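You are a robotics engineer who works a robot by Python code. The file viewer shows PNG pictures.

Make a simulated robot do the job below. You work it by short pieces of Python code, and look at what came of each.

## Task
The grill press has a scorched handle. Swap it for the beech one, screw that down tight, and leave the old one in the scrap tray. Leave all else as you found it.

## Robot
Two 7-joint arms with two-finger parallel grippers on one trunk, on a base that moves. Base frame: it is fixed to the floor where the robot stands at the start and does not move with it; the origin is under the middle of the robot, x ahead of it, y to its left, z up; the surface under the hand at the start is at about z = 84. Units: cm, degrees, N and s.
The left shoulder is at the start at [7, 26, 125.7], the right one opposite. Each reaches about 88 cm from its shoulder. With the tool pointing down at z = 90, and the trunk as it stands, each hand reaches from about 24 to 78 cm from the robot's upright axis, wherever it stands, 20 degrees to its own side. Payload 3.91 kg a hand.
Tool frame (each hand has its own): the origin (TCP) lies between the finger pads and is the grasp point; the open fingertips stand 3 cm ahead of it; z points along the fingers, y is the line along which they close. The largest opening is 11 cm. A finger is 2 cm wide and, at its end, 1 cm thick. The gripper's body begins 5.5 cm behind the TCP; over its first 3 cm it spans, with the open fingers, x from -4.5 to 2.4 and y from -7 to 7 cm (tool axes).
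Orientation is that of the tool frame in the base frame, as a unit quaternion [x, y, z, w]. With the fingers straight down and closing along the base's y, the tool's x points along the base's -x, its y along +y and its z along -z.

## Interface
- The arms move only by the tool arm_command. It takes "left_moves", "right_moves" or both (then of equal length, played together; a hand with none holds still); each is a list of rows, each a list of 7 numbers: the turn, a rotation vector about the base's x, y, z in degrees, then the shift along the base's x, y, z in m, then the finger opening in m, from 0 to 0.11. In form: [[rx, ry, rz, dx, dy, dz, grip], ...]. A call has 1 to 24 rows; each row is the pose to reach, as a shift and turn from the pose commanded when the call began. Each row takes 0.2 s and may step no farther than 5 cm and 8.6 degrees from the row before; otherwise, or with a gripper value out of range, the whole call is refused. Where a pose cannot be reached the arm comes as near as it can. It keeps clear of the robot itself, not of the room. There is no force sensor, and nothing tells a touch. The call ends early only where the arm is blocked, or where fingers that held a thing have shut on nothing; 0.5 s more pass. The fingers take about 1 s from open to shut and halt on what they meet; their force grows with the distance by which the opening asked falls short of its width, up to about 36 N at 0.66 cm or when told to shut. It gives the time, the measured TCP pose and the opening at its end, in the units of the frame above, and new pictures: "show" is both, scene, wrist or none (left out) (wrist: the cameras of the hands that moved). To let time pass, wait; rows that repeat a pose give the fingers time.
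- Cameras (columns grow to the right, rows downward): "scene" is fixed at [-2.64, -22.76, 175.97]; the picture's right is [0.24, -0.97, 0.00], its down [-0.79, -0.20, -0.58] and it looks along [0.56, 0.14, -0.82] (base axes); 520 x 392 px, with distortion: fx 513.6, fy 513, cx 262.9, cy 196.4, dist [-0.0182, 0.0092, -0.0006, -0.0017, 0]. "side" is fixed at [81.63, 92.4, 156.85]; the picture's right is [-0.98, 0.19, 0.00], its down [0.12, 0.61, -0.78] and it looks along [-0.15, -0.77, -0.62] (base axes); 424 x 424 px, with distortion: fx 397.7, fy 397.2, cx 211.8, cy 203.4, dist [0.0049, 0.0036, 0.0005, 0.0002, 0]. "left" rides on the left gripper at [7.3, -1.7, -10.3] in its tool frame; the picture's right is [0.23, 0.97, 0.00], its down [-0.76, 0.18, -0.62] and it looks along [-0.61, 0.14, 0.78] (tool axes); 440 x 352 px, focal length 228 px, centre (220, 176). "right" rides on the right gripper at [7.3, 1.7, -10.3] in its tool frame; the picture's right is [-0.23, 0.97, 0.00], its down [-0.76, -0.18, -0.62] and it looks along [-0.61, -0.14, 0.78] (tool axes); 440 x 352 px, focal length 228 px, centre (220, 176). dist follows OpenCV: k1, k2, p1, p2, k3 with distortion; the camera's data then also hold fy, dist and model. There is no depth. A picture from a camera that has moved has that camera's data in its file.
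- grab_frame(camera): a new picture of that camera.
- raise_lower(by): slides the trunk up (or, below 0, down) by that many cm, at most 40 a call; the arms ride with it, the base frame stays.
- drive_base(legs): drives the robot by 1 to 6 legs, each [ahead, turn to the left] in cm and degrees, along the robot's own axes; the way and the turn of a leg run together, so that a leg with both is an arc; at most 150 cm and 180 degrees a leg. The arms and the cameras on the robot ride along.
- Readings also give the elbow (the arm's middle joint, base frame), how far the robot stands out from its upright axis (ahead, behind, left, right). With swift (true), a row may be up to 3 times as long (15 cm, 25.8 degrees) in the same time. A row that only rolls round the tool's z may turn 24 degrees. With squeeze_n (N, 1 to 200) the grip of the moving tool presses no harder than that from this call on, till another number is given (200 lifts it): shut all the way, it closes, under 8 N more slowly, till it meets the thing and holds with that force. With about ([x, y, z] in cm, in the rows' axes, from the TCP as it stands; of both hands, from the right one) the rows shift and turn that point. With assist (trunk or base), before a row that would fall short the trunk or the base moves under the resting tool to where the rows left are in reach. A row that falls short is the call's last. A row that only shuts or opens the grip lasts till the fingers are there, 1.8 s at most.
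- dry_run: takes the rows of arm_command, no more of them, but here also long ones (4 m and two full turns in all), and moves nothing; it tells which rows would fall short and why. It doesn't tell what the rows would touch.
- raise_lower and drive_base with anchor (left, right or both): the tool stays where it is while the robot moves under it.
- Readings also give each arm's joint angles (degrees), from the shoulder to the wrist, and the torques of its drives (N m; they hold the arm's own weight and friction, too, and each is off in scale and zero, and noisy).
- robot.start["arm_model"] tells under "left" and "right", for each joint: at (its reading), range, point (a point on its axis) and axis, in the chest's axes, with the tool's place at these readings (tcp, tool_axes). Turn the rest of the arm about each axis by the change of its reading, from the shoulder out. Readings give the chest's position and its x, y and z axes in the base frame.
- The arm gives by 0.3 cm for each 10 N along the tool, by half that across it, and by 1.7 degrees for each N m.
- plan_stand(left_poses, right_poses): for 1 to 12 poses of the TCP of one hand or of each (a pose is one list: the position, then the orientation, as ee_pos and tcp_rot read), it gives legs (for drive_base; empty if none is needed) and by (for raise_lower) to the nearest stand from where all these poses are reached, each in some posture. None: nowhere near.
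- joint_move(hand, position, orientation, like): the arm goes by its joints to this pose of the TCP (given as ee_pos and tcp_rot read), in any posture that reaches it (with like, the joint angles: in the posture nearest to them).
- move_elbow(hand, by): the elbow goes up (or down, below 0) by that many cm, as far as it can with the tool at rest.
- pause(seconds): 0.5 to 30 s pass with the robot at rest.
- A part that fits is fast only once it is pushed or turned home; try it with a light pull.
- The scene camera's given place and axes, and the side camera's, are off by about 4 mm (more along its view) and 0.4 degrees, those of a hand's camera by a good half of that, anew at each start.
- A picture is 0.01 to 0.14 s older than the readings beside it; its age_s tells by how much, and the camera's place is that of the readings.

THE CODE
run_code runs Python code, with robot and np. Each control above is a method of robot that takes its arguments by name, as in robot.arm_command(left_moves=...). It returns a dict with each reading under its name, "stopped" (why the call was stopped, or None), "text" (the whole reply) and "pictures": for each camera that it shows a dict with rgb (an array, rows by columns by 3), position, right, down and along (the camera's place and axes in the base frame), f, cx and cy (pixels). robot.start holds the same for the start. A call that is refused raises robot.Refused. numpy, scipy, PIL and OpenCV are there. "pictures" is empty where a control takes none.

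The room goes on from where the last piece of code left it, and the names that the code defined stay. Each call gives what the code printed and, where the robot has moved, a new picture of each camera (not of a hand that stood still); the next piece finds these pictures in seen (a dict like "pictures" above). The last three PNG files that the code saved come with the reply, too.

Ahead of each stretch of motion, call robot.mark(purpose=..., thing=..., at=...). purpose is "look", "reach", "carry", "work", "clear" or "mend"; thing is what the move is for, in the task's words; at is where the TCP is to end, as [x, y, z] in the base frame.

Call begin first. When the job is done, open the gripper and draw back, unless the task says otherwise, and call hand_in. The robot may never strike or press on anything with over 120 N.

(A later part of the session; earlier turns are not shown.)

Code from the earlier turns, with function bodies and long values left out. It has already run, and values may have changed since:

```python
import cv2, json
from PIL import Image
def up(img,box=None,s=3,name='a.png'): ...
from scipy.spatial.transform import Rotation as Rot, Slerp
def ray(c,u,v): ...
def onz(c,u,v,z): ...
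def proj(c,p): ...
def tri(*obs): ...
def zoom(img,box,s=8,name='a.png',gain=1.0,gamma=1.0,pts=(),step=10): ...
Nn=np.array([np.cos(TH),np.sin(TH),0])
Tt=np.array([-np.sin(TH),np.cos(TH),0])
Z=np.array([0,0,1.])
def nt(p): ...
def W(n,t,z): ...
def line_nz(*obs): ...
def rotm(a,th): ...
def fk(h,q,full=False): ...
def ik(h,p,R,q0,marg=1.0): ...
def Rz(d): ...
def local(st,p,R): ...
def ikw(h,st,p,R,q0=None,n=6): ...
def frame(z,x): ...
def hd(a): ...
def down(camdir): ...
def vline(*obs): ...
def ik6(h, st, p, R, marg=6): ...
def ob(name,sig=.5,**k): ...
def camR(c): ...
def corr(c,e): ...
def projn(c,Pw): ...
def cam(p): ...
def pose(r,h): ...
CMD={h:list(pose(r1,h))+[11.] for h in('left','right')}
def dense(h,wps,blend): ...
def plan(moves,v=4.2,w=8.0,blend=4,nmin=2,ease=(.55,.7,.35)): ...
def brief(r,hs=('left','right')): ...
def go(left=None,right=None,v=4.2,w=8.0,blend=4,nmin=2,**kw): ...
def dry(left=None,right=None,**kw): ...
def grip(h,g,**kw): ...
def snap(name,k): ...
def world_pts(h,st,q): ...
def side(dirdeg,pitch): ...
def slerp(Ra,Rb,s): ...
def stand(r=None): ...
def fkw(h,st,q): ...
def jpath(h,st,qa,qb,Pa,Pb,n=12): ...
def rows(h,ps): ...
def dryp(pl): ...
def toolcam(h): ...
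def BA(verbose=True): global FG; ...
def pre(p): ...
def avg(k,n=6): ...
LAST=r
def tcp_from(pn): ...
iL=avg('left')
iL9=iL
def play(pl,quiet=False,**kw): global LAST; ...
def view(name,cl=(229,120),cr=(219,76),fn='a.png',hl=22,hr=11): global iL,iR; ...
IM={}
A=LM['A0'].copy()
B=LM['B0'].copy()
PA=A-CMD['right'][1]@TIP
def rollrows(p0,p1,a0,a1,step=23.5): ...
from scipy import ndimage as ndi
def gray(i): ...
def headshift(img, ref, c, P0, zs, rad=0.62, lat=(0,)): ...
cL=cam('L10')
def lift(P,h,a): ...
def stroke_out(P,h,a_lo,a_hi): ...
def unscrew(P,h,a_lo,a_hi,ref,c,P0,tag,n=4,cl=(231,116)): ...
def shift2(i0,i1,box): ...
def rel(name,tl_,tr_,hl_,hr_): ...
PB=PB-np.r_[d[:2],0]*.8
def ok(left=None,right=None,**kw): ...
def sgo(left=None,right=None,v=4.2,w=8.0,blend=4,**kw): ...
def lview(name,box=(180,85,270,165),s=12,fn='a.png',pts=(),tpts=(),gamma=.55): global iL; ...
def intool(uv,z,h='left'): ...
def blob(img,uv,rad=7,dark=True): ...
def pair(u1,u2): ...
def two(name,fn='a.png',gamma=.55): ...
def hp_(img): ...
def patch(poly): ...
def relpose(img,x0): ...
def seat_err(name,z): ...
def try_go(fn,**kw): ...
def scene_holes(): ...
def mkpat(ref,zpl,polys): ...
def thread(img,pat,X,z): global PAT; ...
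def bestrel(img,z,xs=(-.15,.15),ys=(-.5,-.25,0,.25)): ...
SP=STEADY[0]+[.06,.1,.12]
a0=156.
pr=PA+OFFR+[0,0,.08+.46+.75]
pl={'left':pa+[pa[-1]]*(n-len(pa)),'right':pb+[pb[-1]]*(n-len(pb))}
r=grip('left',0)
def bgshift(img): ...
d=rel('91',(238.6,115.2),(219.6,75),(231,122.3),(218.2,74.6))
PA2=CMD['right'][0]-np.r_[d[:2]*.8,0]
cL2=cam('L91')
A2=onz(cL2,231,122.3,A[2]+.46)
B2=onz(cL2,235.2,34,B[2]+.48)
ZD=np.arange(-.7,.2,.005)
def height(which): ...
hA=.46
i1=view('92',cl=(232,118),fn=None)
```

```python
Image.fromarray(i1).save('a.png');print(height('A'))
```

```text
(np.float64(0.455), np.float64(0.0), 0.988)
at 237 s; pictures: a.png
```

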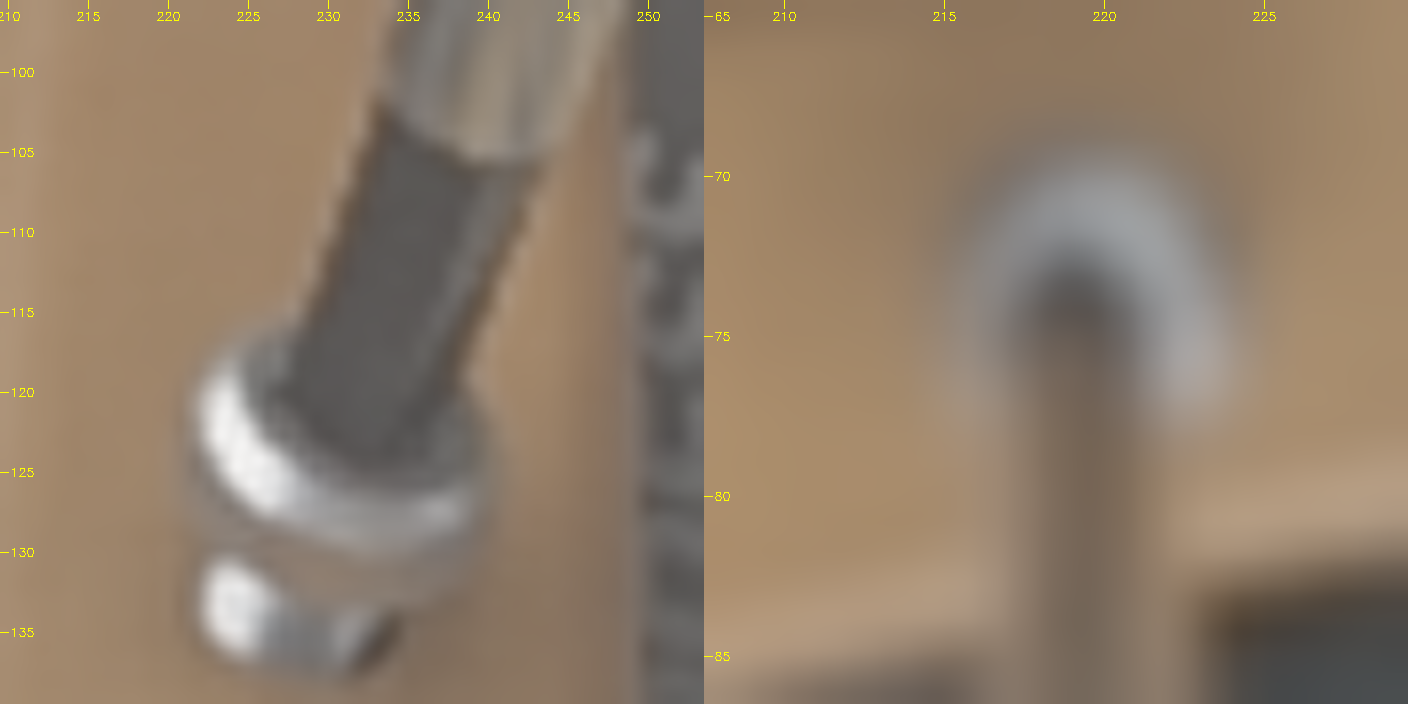

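```python
def turn_in(P,h,a_from,a_to,do_lift=True):
    dz=.09*abs(a_to-a_from)/360
    return play({'right':rollrows(P+[0,0,h-.35],P+[0,0,h-.35-dz],a_from,a_to)+(lift(P,h-dz+.05,a_to) if do_lift else [])},quiet=True)
def back(P,h,a_from,a_to):
    play({'right':rollrows(CMD['right'][0],P+[0,0,h+.5],a_from,a_to)+[(P+[0,0,h+.05],down(a_to),0),(P+[0,0,h-.35],down(a_to),0)]},quiet=True)
    return (pose(LAST,'right')[0]-CMD['right'][0]).round(2)
PA2=PA2+np.array([-.04,.04,0])
play({'right':rollrows(CMD['right'][0],PA2+[0,0,hA-.42],a0,a0-322)+lift(PA2,hA,a0-322)})
a_end=a0-322;a_st=a_end+306
ims=[view('93',cl=(231,120),fn=None)[:,:704]];x=height('A');print(x);hA=x[0]
e=back(PA2,hA,a_end,a_st);turn_in(PA2,hA,a_st,a_end)
ims.append(view('94',cl=(231,120),fn=None)[:,:704]);x=height('A');print(e,x,height('B'));hA=x[0]
Image.fromarray(np.hstack(ims)).save('a.png')
```

```text
t 240.6 stopped: None chest z 126.05
  right [ 42.79  -1.31 109.9 ] err [-0.192  0.196 -0.002] [-0.33 -0.16  0.25] grip 2.87 
    q [118.1, 0.0, -96.7, 124.5, -68.4, 18.9, 159.0] tau [17.0, 2.12, 6.86, -1.55, -0.15, 0.13, 0.01]
(np.float64(0.375), np.float64(0.0), 0.988)
[0.02 0.07 0.49] (np.float64(0.295), np.float64(0.0), 0.989) (np.float64(0.48), np.float64(0.02), 0.971)
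at 248 s; pictures: scene, right, side, a.png
```

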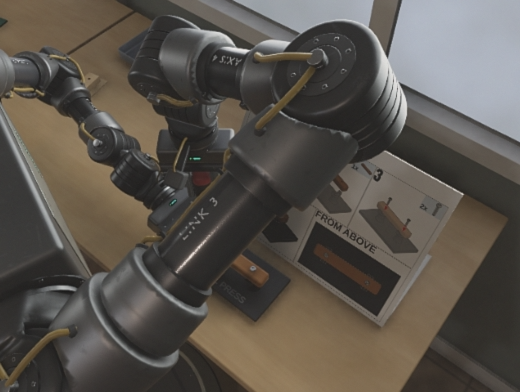

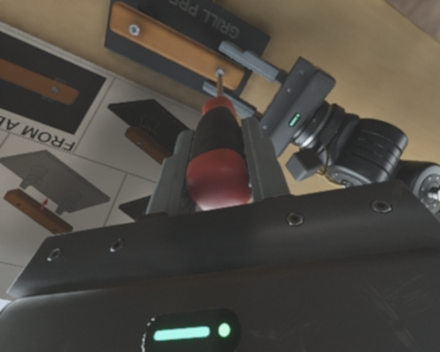

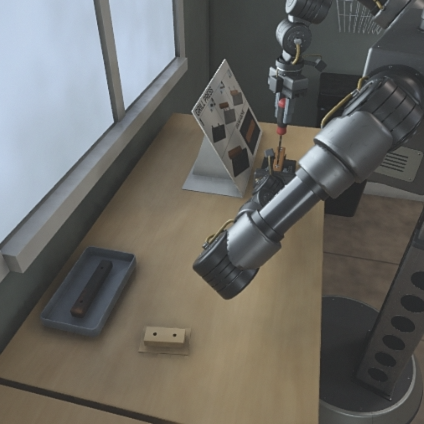

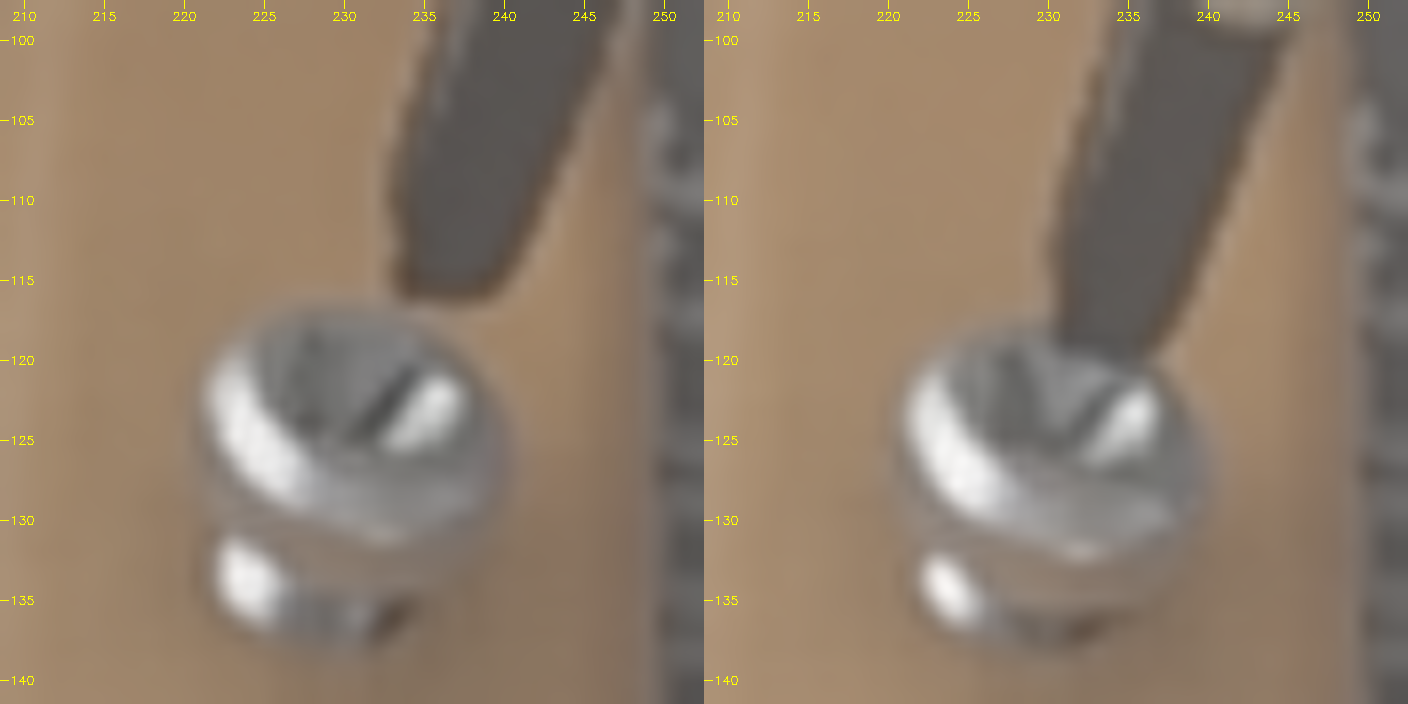

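```python
a_st=a_end+280;ims=[]
for i in range(3):
    if hA<.13: break
    e=back(PA2,hA,a_end,a_st);turn_in(PA2,hA,a_st,a_end)
    ims.append(cv2.resize(view(f'95_{i}',cl=(231,120),fn=None)[:,:704],(600,600)));x=height('A');print(e,x);dh=hA-x[0];hA=x[0]
    if dh<.03: break
Image.fromarray(np.hstack(ims)).save('a.png');brief(LAST)
```

```text
[-0.06  0.07  0.37] (np.float64(0.215), np.float64(0.0), 0.987)
[-0.09  0.15  0.46] (np.float64(0.12), np.float64(0.02), 0.972)
t 260.9 stopped: None chest z 125.82
  left [43.7   0.38 90.44] err [0.019 0.019 0.07 ] [-0.4   0.21 -0.01] grip 3.81 
    q [33.0, 41.6, -87.3, 125.9, 2.6, -19.0, -143.2] tau [7.71, 3.67, 4.24, 8.05, 1.12, 2.08, 0.05]
  right [ 42.85  -1.49 109.7 ] err [-0.132  0.016  0.063] [-0.21 -0.14  0.14] grip 2.87 
    q [118.3, 0.0, -97.4, 124.2, -67.8, 19.1, 158.7] tau [17.04, 2.29, 6.81, -1.81, -0.14, 0.16, 0.04]
at 261 s; pictures: scene, side, a.png
```

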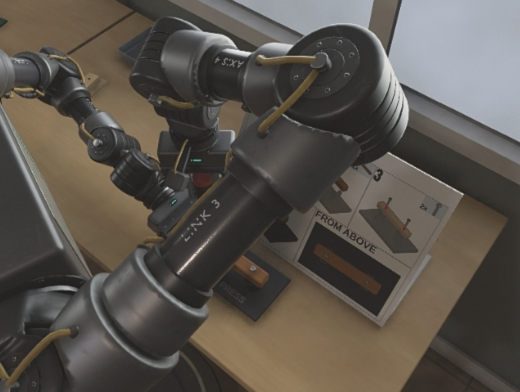

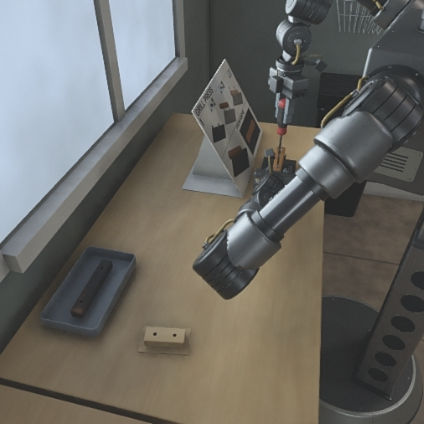

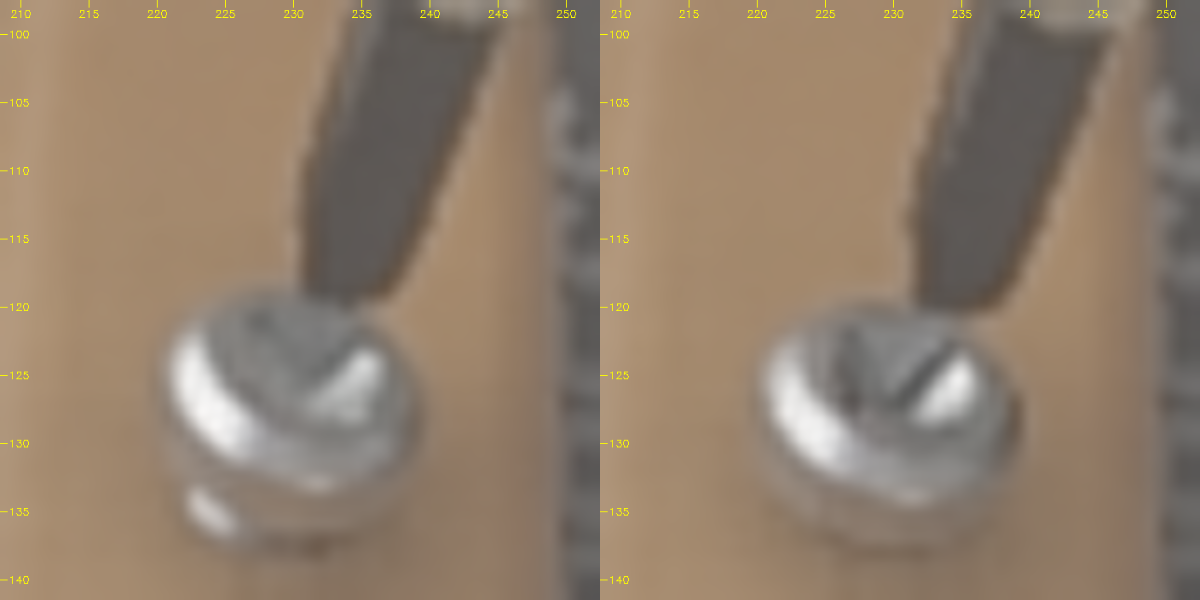

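```python
def transit(p1,a_from,a_to):
    p0=CMD['right'][0].copy();rr=rollrows(p0,p1,a_from,a_to);n=len(rr)
    ss=np.clip((np.arange(1,n+1)-1)/(n-2),0,1);ss=ss*ss*(3-2*ss)
    return play({'right':[(p0+(p1-p0)*s+Z*.8*np.sin(np.pi*(i+1)/n)**.5*(i<n-1),x[1],0) for i,(s,x) in enumerate(zip(ss,rr))]},swift=True)
PB2=PB+(PA2-PA);PB2[2]=PA2[2];hB=.48;b0=146.
robot.mark(purpose='reach',thing='screw',at=list(map(float,PB2+[0,0,1.2])))
transit(PB2+[0,0,hB+.7],a_end,b0)
view('96',cl=(236,25));print(height('B'))
```

```text
t 264.2 stopped: None chest z 125.91
  right [ 38.68 -10.53 110.12] err [-0.117  0.1    0.048] [-0.11  0.03 -0.08] grip 2.87 
    q [123.5, 14.5, -107.5, 130.8, -62.4, 19.1, -163.4] tau [17.52, -0.14, 6.5, -1.39, -0.14, 0.1, -0.01]
(np.float64(0.48), np.float64(0.04), 0.976)
at 264 s; pictures: scene, right, side, a.png
```

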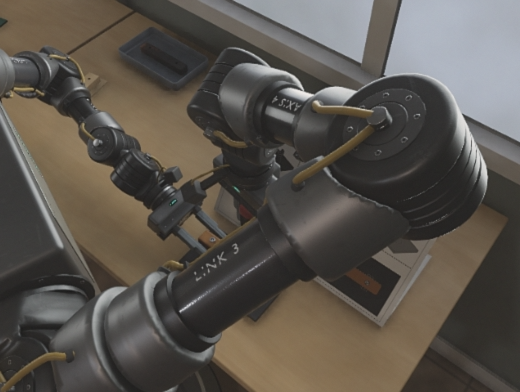

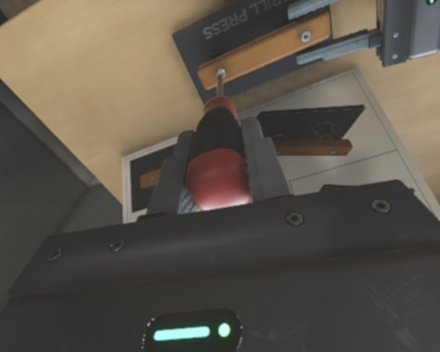

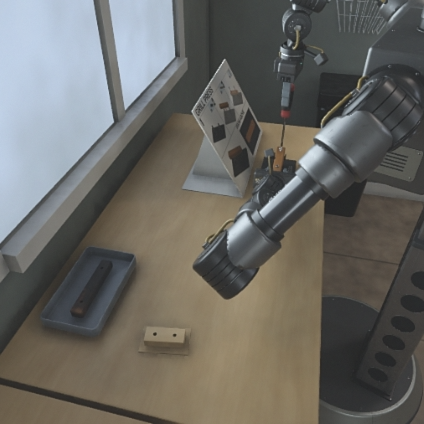

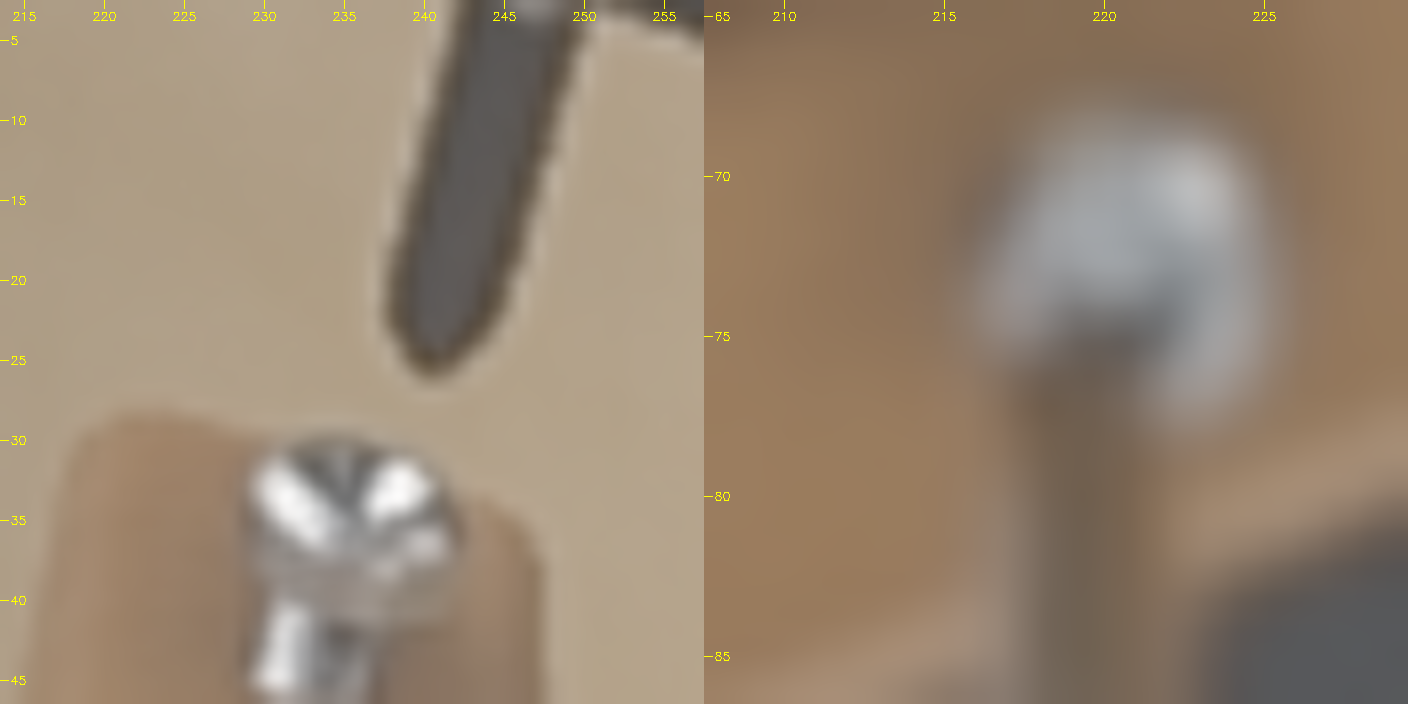

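```python
d=rel('96',(241,24.3),(219.6,75),(235.6,34),(220.8,73))
PB2=PB2-np.r_[d[:2]*.7,0]
robot.mark(purpose='work',thing='screw',at=list(map(float,PB2)))
play({'right':[(PB2+[0,0,hB+dz],down(b0),0) for dz in(.4,0,-.35)]})
i1=view('97',cl=(236,28),fn=None)
b_end=b0-322;b_st=b_end+280
if LAST['right_ee_pos'][2]-CMD['right'][0][2]<.6:
    turn_in(PB2,hB,b0,b_end)
i2=view('98',cl=(236,28),fn=None);x=height('B');print(x)
Image.fromarray(np.vstack([i1,i2])).save('a.png')
```

```text
tip-head (n,t,z) [-0.129 -0.119  0.742] [0.05, 0.05] [0.05, 0.05]
t 265.2 stopped: None chest z 125.8
  right [ 38.85 -10.33 109.4 ] err [-0.063  0.262  0.378] [-0.51  0.28 -0.08] grip 2.87 
    q [122.3, 13.5, -108.0, 130.3, -62.7, 17.8, -163.1] tau [14.67, -1.05, 4.81, -0.94, 0.37, -0.14, 0.02]
(np.float64(0.395), np.float64(0.02), 0.969)
at 269 s; pictures: scene, right, side, a.png
```

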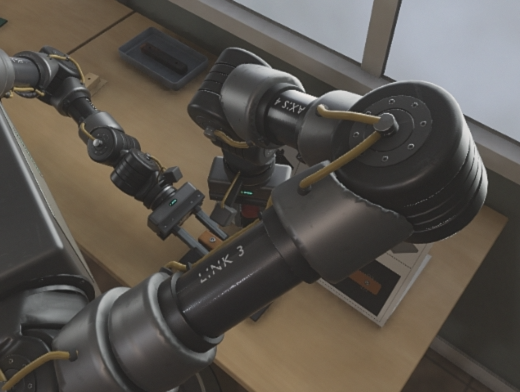

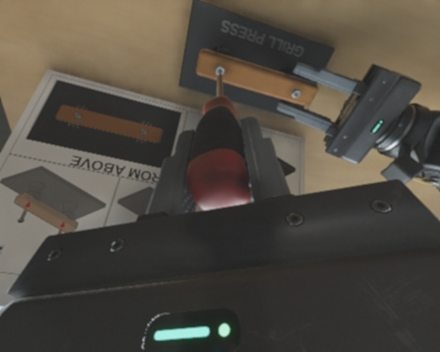

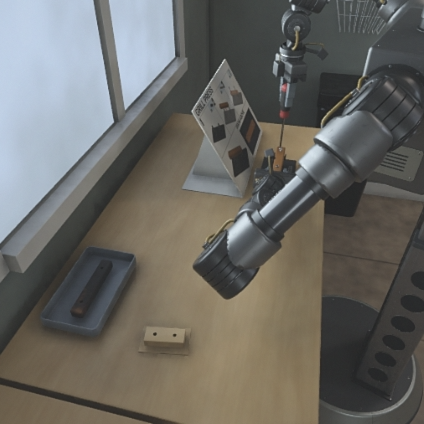

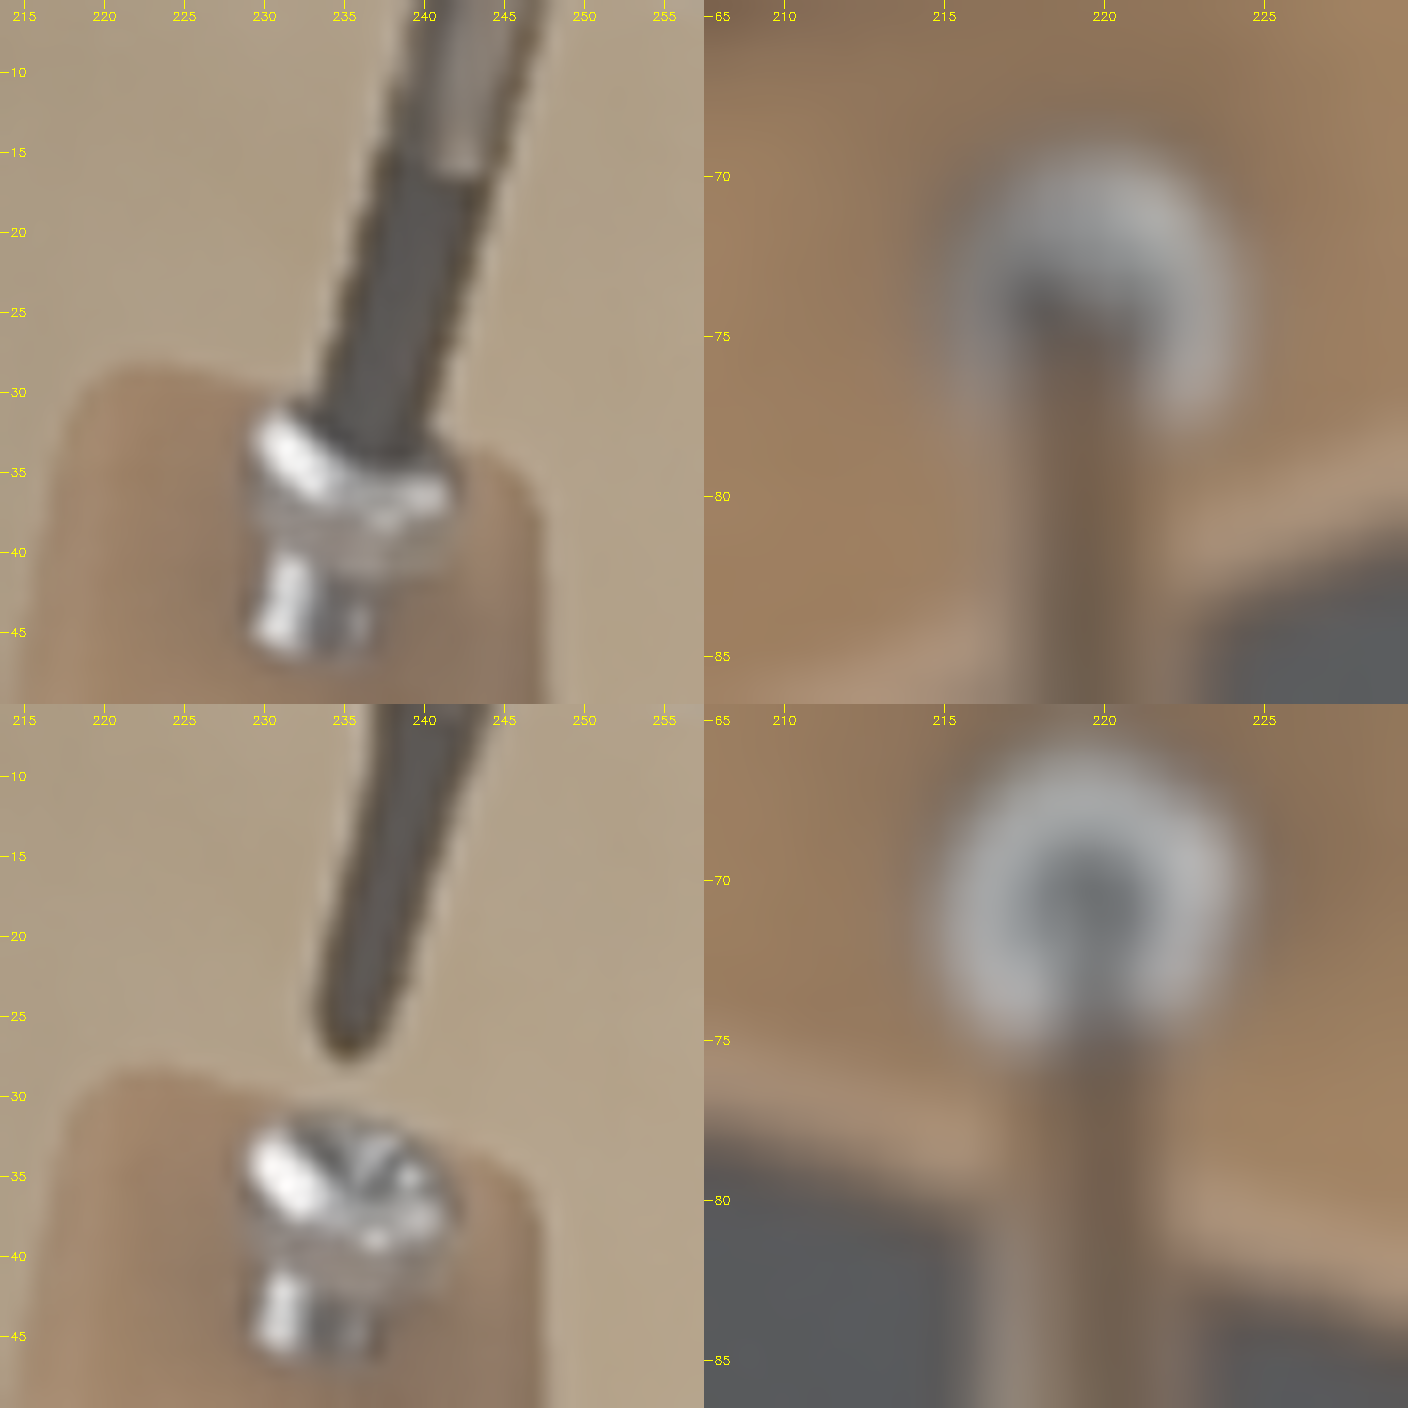

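```python
hB=x[0];PB2=PB2-.08*Nn-.06*Tt;ims=[]
for i in range(4):
    if hB<.13: break
    e=back(PB2,hB,b_end,b_st)
    if e[2]>.68: print('bit high',e);break
    turn_in(PB2,hB,b_st,b_end)
    ims.append(cv2.resize(view(f'99_{i}',cl=(236,30),fn=None)[:,:704],(480,480)));x=height('B');print(e,x);dh=hB-x[0];hB=x[0]
    if dh<.03: break
Image.fromarray(np.hstack(ims)).save('a.png');brief(LAST);print(bgshift(iL))
```

```text
[-0.11  0.17  0.3 ] (np.float64(0.32), np.float64(0.04), 0.976)
[-0.11  0.2   0.47] (np.float64(0.24), np.float64(0.04), 0.969)
[-0.09  0.17  0.53] (np.float64(0.16), np.float64(0.04), 0.963)
[-0.13  0.14  0.6 ] (np.float64(0.08), np.float64(0.04), 0.965)
t 296.0 stopped: None chest z 125.84
  left [43.7   0.38 90.44] err [0.019 0.019 0.07 ] [-0.35  0.13  0.03] grip 3.81 
    q [32.9, 41.6, -87.3, 125.8, 2.6, -18.9, -143.2] tau [7.64, 4.31, 4.17, 8.25, 1.08, 2.1, 0.05]
  right [ 38.57 -10.51 109.68] err [-0.246  0.103  0.098] [-0.45 -0.36 -0.1 ] grip 2.87 
    q [121.9, 14.3, -106.5, 131.1, -63.9, 17.6, 159.1] tau [17.31, 0.3, 6.39, -1.7, -0.16, 0.14, 0.03]
(array([-0.717,  2.975]), array([-0.865,  2.524]), array([-0.862,  2.801]))
at 296 s; pictures: scene, right, side, a.png
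```

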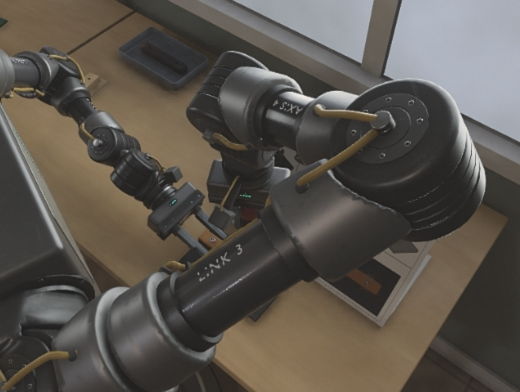

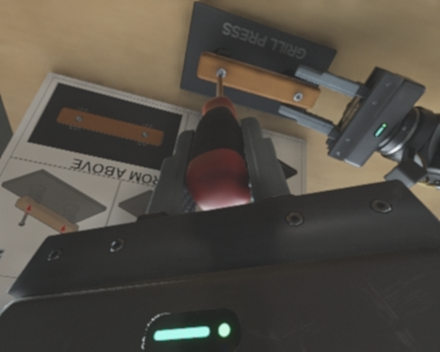

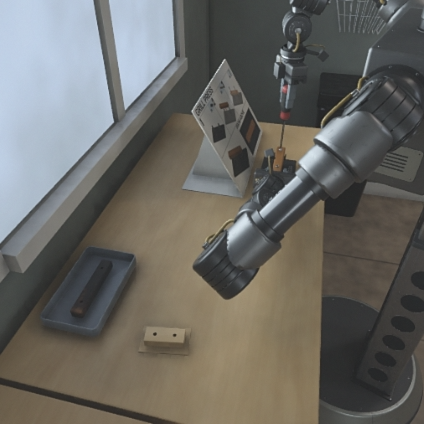

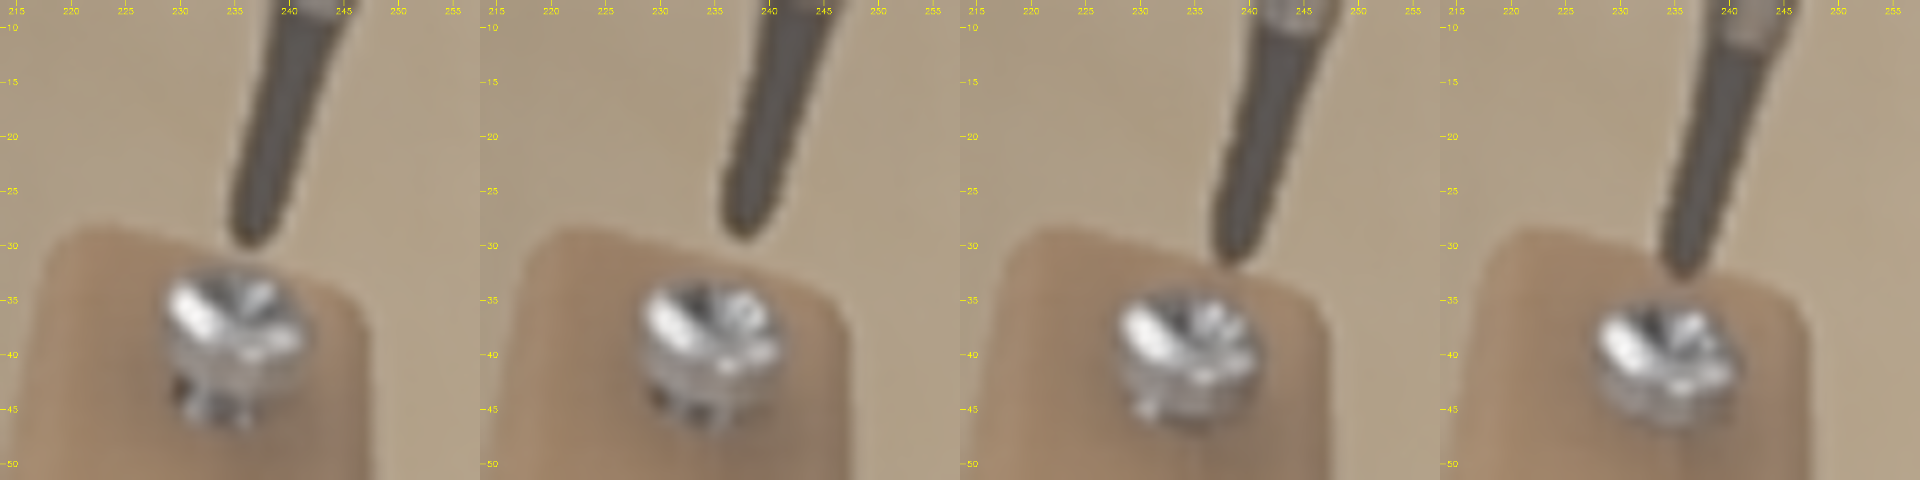

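```python
def status(which):
    global iL
    iL=avg('left',4);p,R=pose(LAST,'right')
    bs=np.mean(bgshift(iL),0);img=ndi.shift(iL,(-bs[1],-bs[0],0),order=1)
    habs=headshift(img,IM['20'][0],cL,B,np.arange(-.2,.5,.005),rad=.5,lat=np.arange(-.1,.101,.02)) if which=='B' else None
    er=np.degrees(Rot.from_matrix(R@CMD['right'][1].T).as_rotvec())
    print('tau7',LAST['right_joint torques'][6],'rollerr',er.round(1),'zerr',round(p[2]-CMD['right'][0][2],2),'grip',LAST['right_grip_width'],'h',float(height(which)[0]),'abs',habs and float(habs[0]),'bg',bs.round(2))
    return abs(LAST['right_joint torques'][6])
def step(P,h,a,da,press=.4):
    ps=rollrows(CMD['right'][0],P+[0,0,h-press],a,a-da) if da>9 else [(P+[0,0,h-press],down(a-da),0)]
    play({'right':ps},quiet=True);return a-da
hB=.1
e=back(PB2,hB,b_end,b_st);print(e);status('B')
ang=b_st
for da in(170,55,55):
    hB-=da/3600;ang=step(PB2,hB,ang,da,.35)
    if status('B')>.2: break
view('100',cl=(236,30));print(ang)
```

```text
[0.03 0.16 0.49]
tau7 0.01 rollerr [-0.1  0.6 -0.2] zerr 0.49 grip 2.87 h 0.085 abs 0.08 bg [-0.75  2.72]
tau7 0.04 rollerr [0.2 0.1 0.2] zerr 0.29 grip 2.87 h 0.035 abs 0.04 bg [-0.74  2.75]
tau7 0.03 rollerr [ 0.1 -0.1  0.3] zerr 0.29 grip 2.87 h 0.02 abs 0.03 bg [-0.76  2.8 ]
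tau7 0.04 rollerr [ 0.  -0.1  0.1] zerr 0.29 grip 2.87 h 0.005 abs 0.015 bg [-0.77  2.82]
-176.0
at 304 s; pictures: scene, right, side, a.png
```

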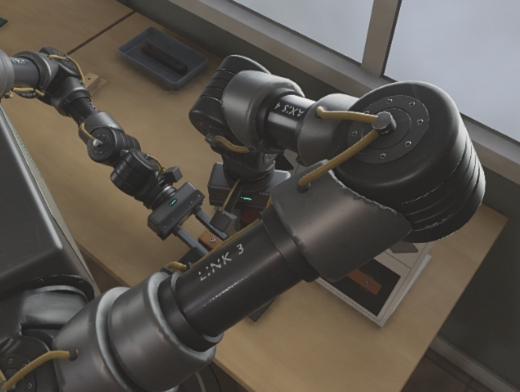

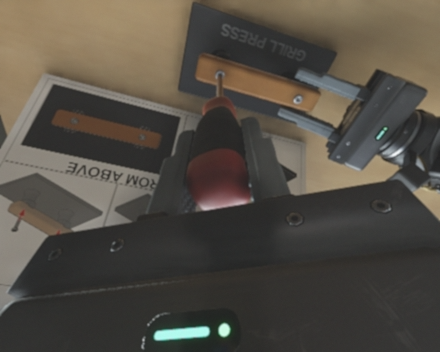

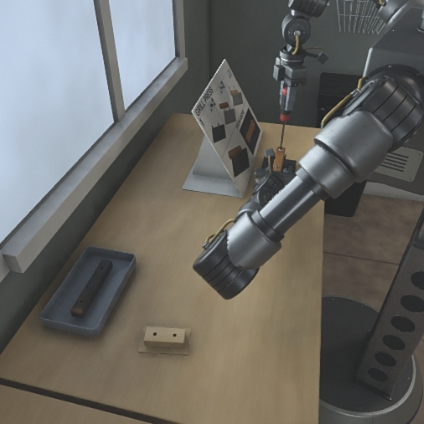

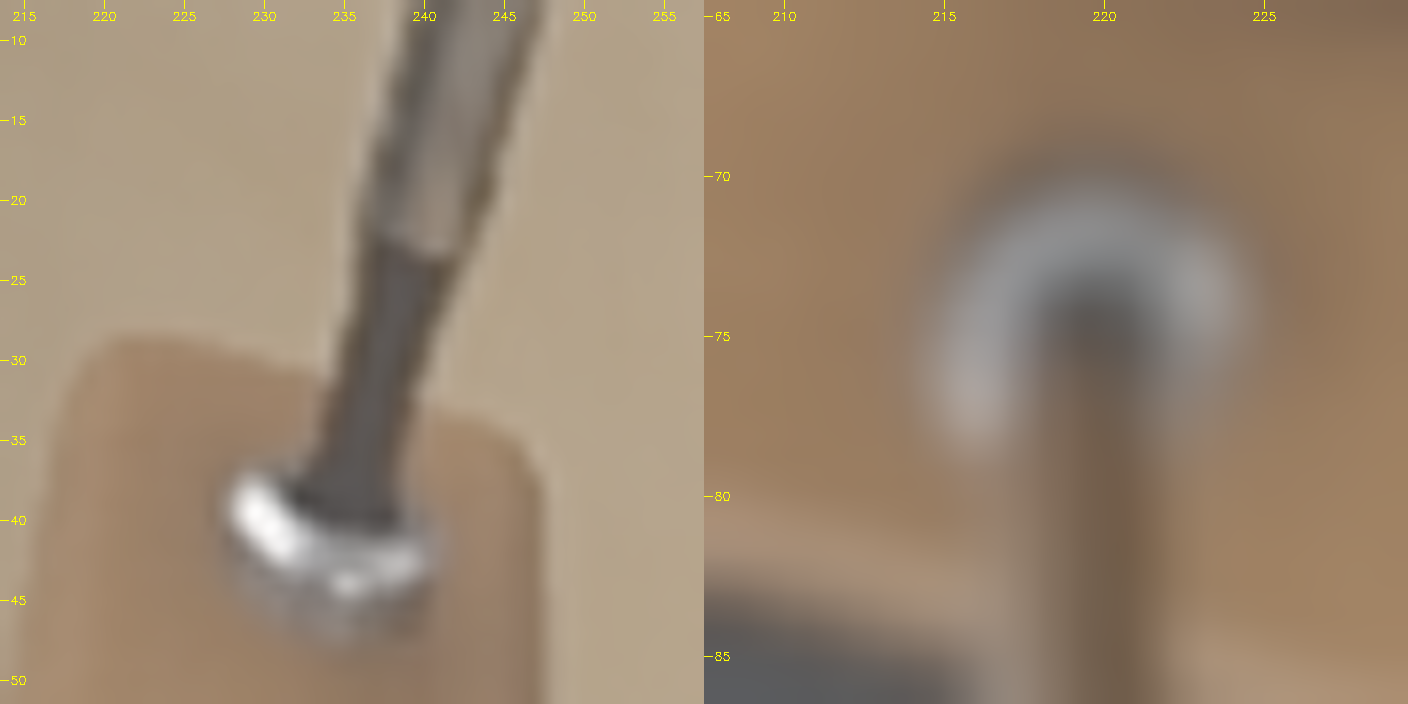

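```python
hB=.02
def rebite(P,h,a_from,a_to):
    ps=lift(P,h,a_from);ps+=rollrows(ps[-1][0],P+[0,0,h+.5],a_from,a_to)+[(P+[0,0,h+.05],down(a_to),0),(P+[0,0,h-.35],down(a_to),0)]
    play({'right':ps},quiet=True);return a_to
ang=rebite(PB2,hB,ang,ang+186);status('B')
for da in(30,20,20,20,20,20,20):
    ang=step(PB2,0,ang,da,.5);print(ang,end=' ')
    if status('B')>.15: break
view('101',cl=(236,30));
```

```text
tau7 -0.03 rollerr [-0.3  0.3 -0. ] zerr 0.29 grip 2.87 h 0.015 abs 0.015 bg [-0.77  2.72]
-20.0 tau7 0.05 rollerr [-0.1  0.2  0.3] zerr 0.45 grip 2.87 h 0.005 abs 0.005 bg [-0.73  2.77]
-40.0 tau7 0.03 rollerr [-0.2  0.2  0.3] zerr 0.6 grip 2.87 h -0.005 abs 0.0 bg [-0.72  2.8 ]
-60.0 tau7 0.03 rollerr [0.1 0.5 0.1] zerr 0.55 grip 2.87 h -0.02 abs -0.015 bg [-0.7   2.81]
-80.0 tau7 0.02 rollerr [-0.   0.2  0.3] zerr 0.46 grip 2.87 h -0.03 abs -0.02 bg [-0.69  2.79]
-100.0 tau7 0.03 rollerr [0.3 0.2 0.2] zerr 0.51 grip 2.87 h -0.035 abs -0.03 bg [-0.69  2.81]
-120.0 tau7 0.09 rollerr [0.  0.2 0.2] zerr 0.51 grip 2.87 h -0.045 abs -0.03 bg [-0.74  2.86]
-140.0 tau7 0.19 rollerr [-0.  -0.3  0.4] zerr 0.48 grip 2.87 h -0.05 abs -0.035 bg [-0.71  2.92]
at 313 s; pictures: scene, right, side, a.png
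```

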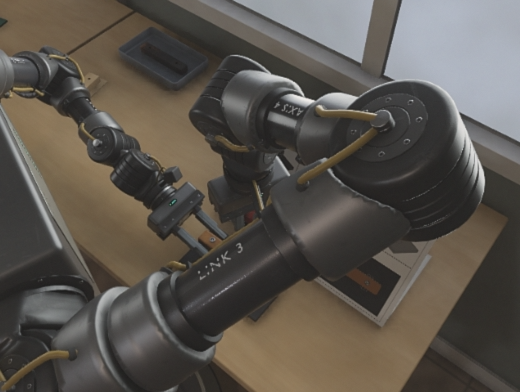

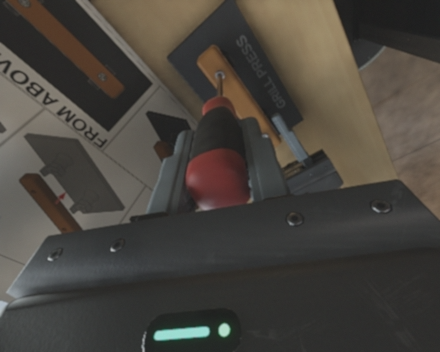

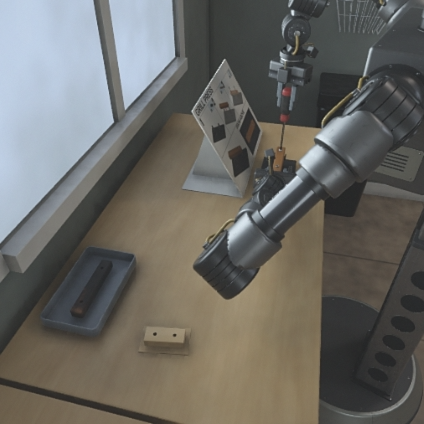

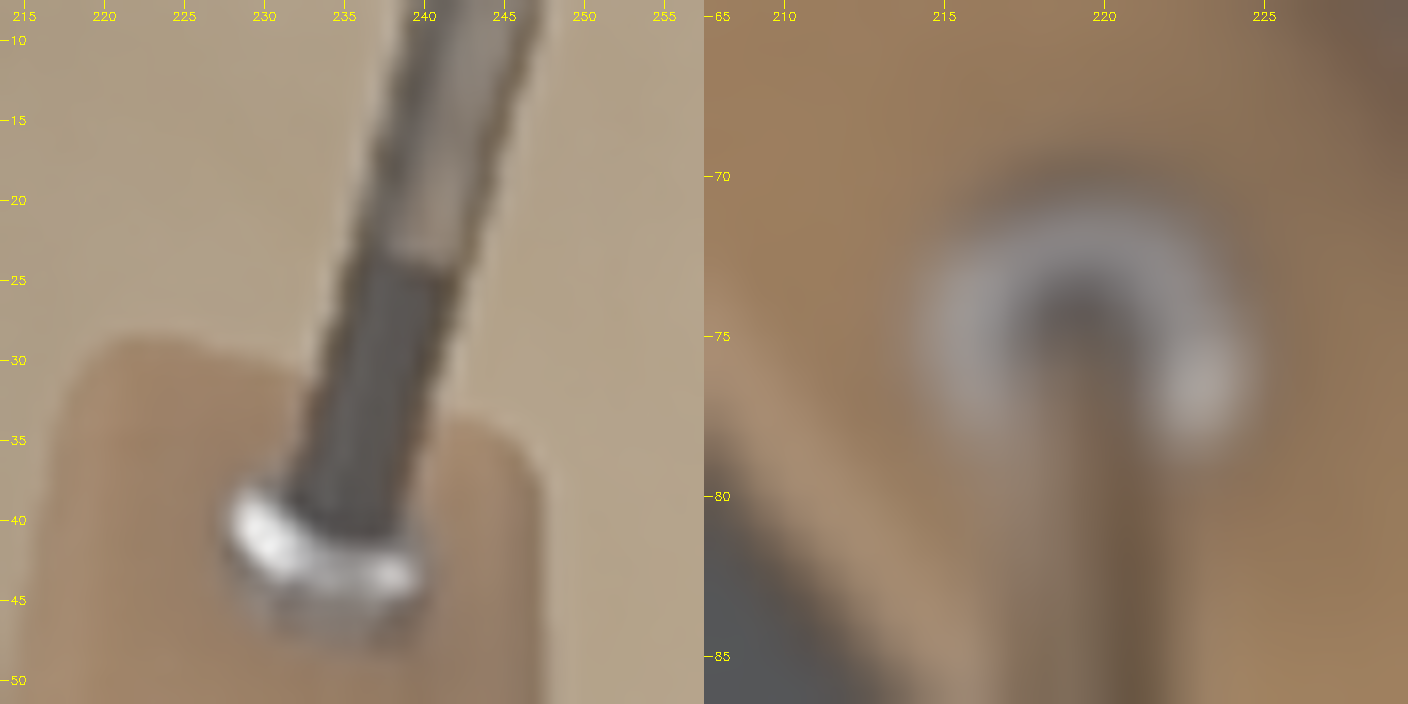

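```python
for da in(15,15,12):
    ang=step(PB2,-.04,ang,da,.55);print(ang,end=' ')
    if status('B')>.7: break
view('102',cl=(236,30));brief(LAST)
```

```text
-155.0 tau7 0.36 rollerr [ 0.  -0.1  0.9] zerr 0.57 grip 2.87 h -0.05 abs -0.035 bg [-0.74  2.95]
-170.0 tau7 0.55 rollerr [-0.1  0.2  0.9] zerr 0.59 grip 2.87 h -0.05 abs -0.03 bg [-0.72  2.93]
-182.0 tau7 0.62 rollerr [-0.2 -0.1  1.3] zerr 0.61 grip 2.87 h -0.05 abs -0.035 bg [-0.72  2.93]
t 316.0 stopped: None chest z 125.93
  left [43.71  0.41 90.46] err [0.029 0.049 0.09 ] [-0.48  0.13  0.27] grip 3.81 
    q [32.8, 41.6, -87.3, 125.6, 2.7, -18.8, -143.3] tau [6.26, 3.62, 3.87, 8.73, 1.45, 1.52, -0.61]
  right [ 38.68 -10.31 108.91] err [-0.136  0.303  0.608] [-0.23 -0.11  1.31] grip 2.87 
    q [121.0, 13.9, -107.4, 130.8, -63.4, 16.6, 163.4] tau [12.42, 0.2, 2.68, -0.96, -0.19, -0.01, 0.62]
at 316 s; pictures: scene, right, side, a.png
```

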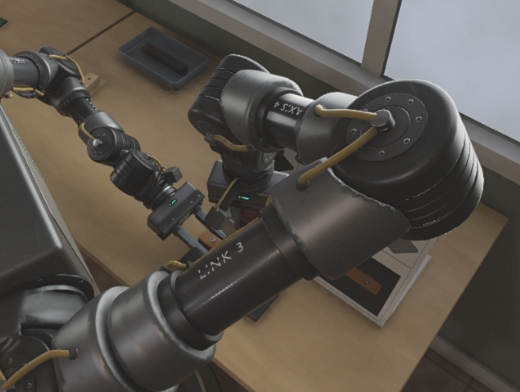

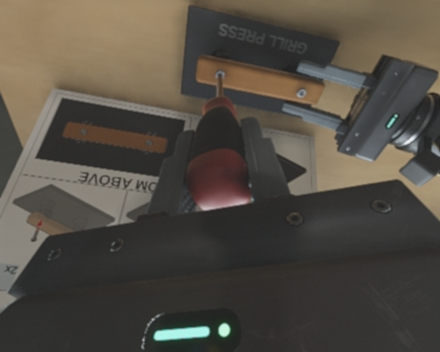

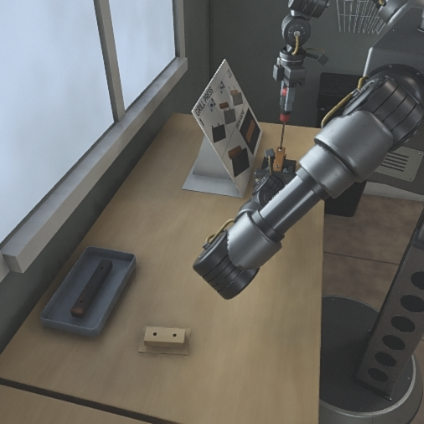

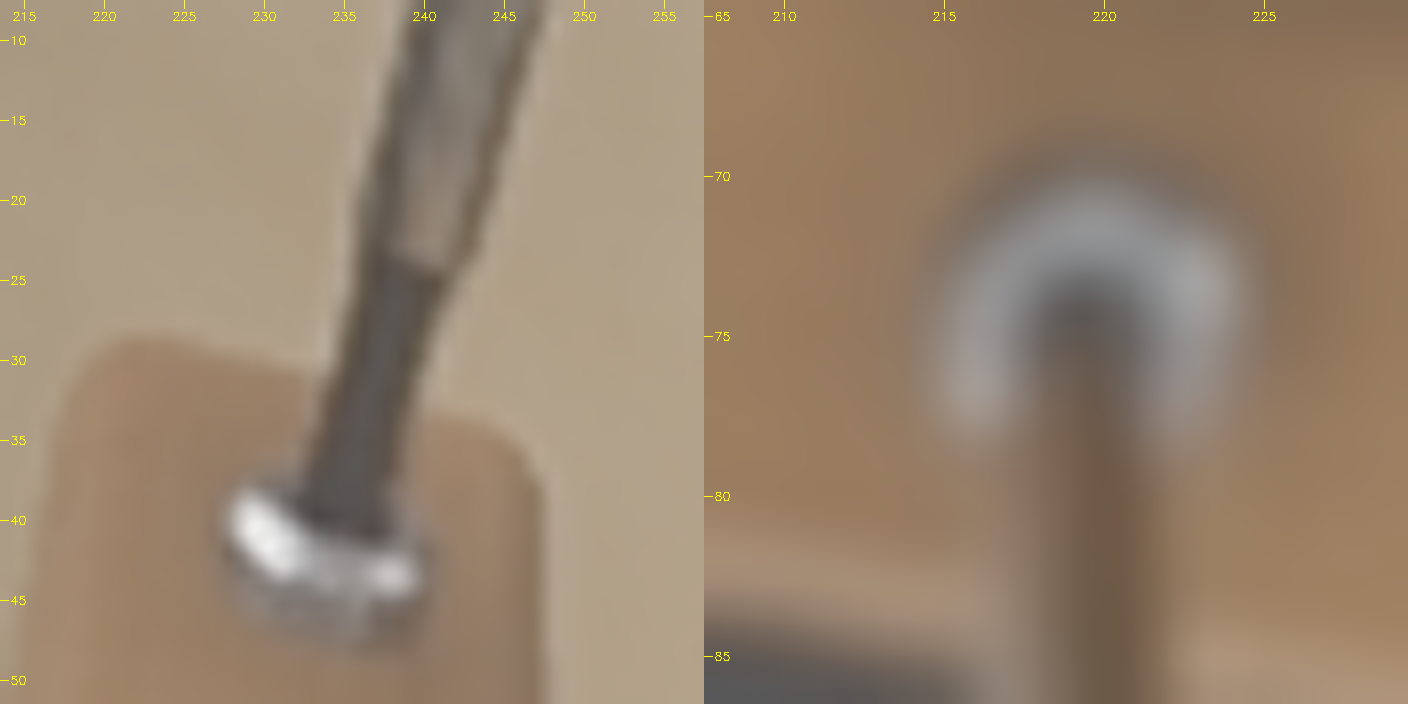

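```python
Image.fromarray(np.hstack([zoom(IM[k][1],(175,65,265,215),7,None,gamma=.7) for k in('100','101','102')])).save('a.png')
Image.fromarray(np.hstack([zoom(IM[k][0],(220,5,252,52),19,None,gamma=.6,step=5) for k in('100','101','102')])).save('b.png')
```

```text
at 316 s; pictures: a.png, b.png
```

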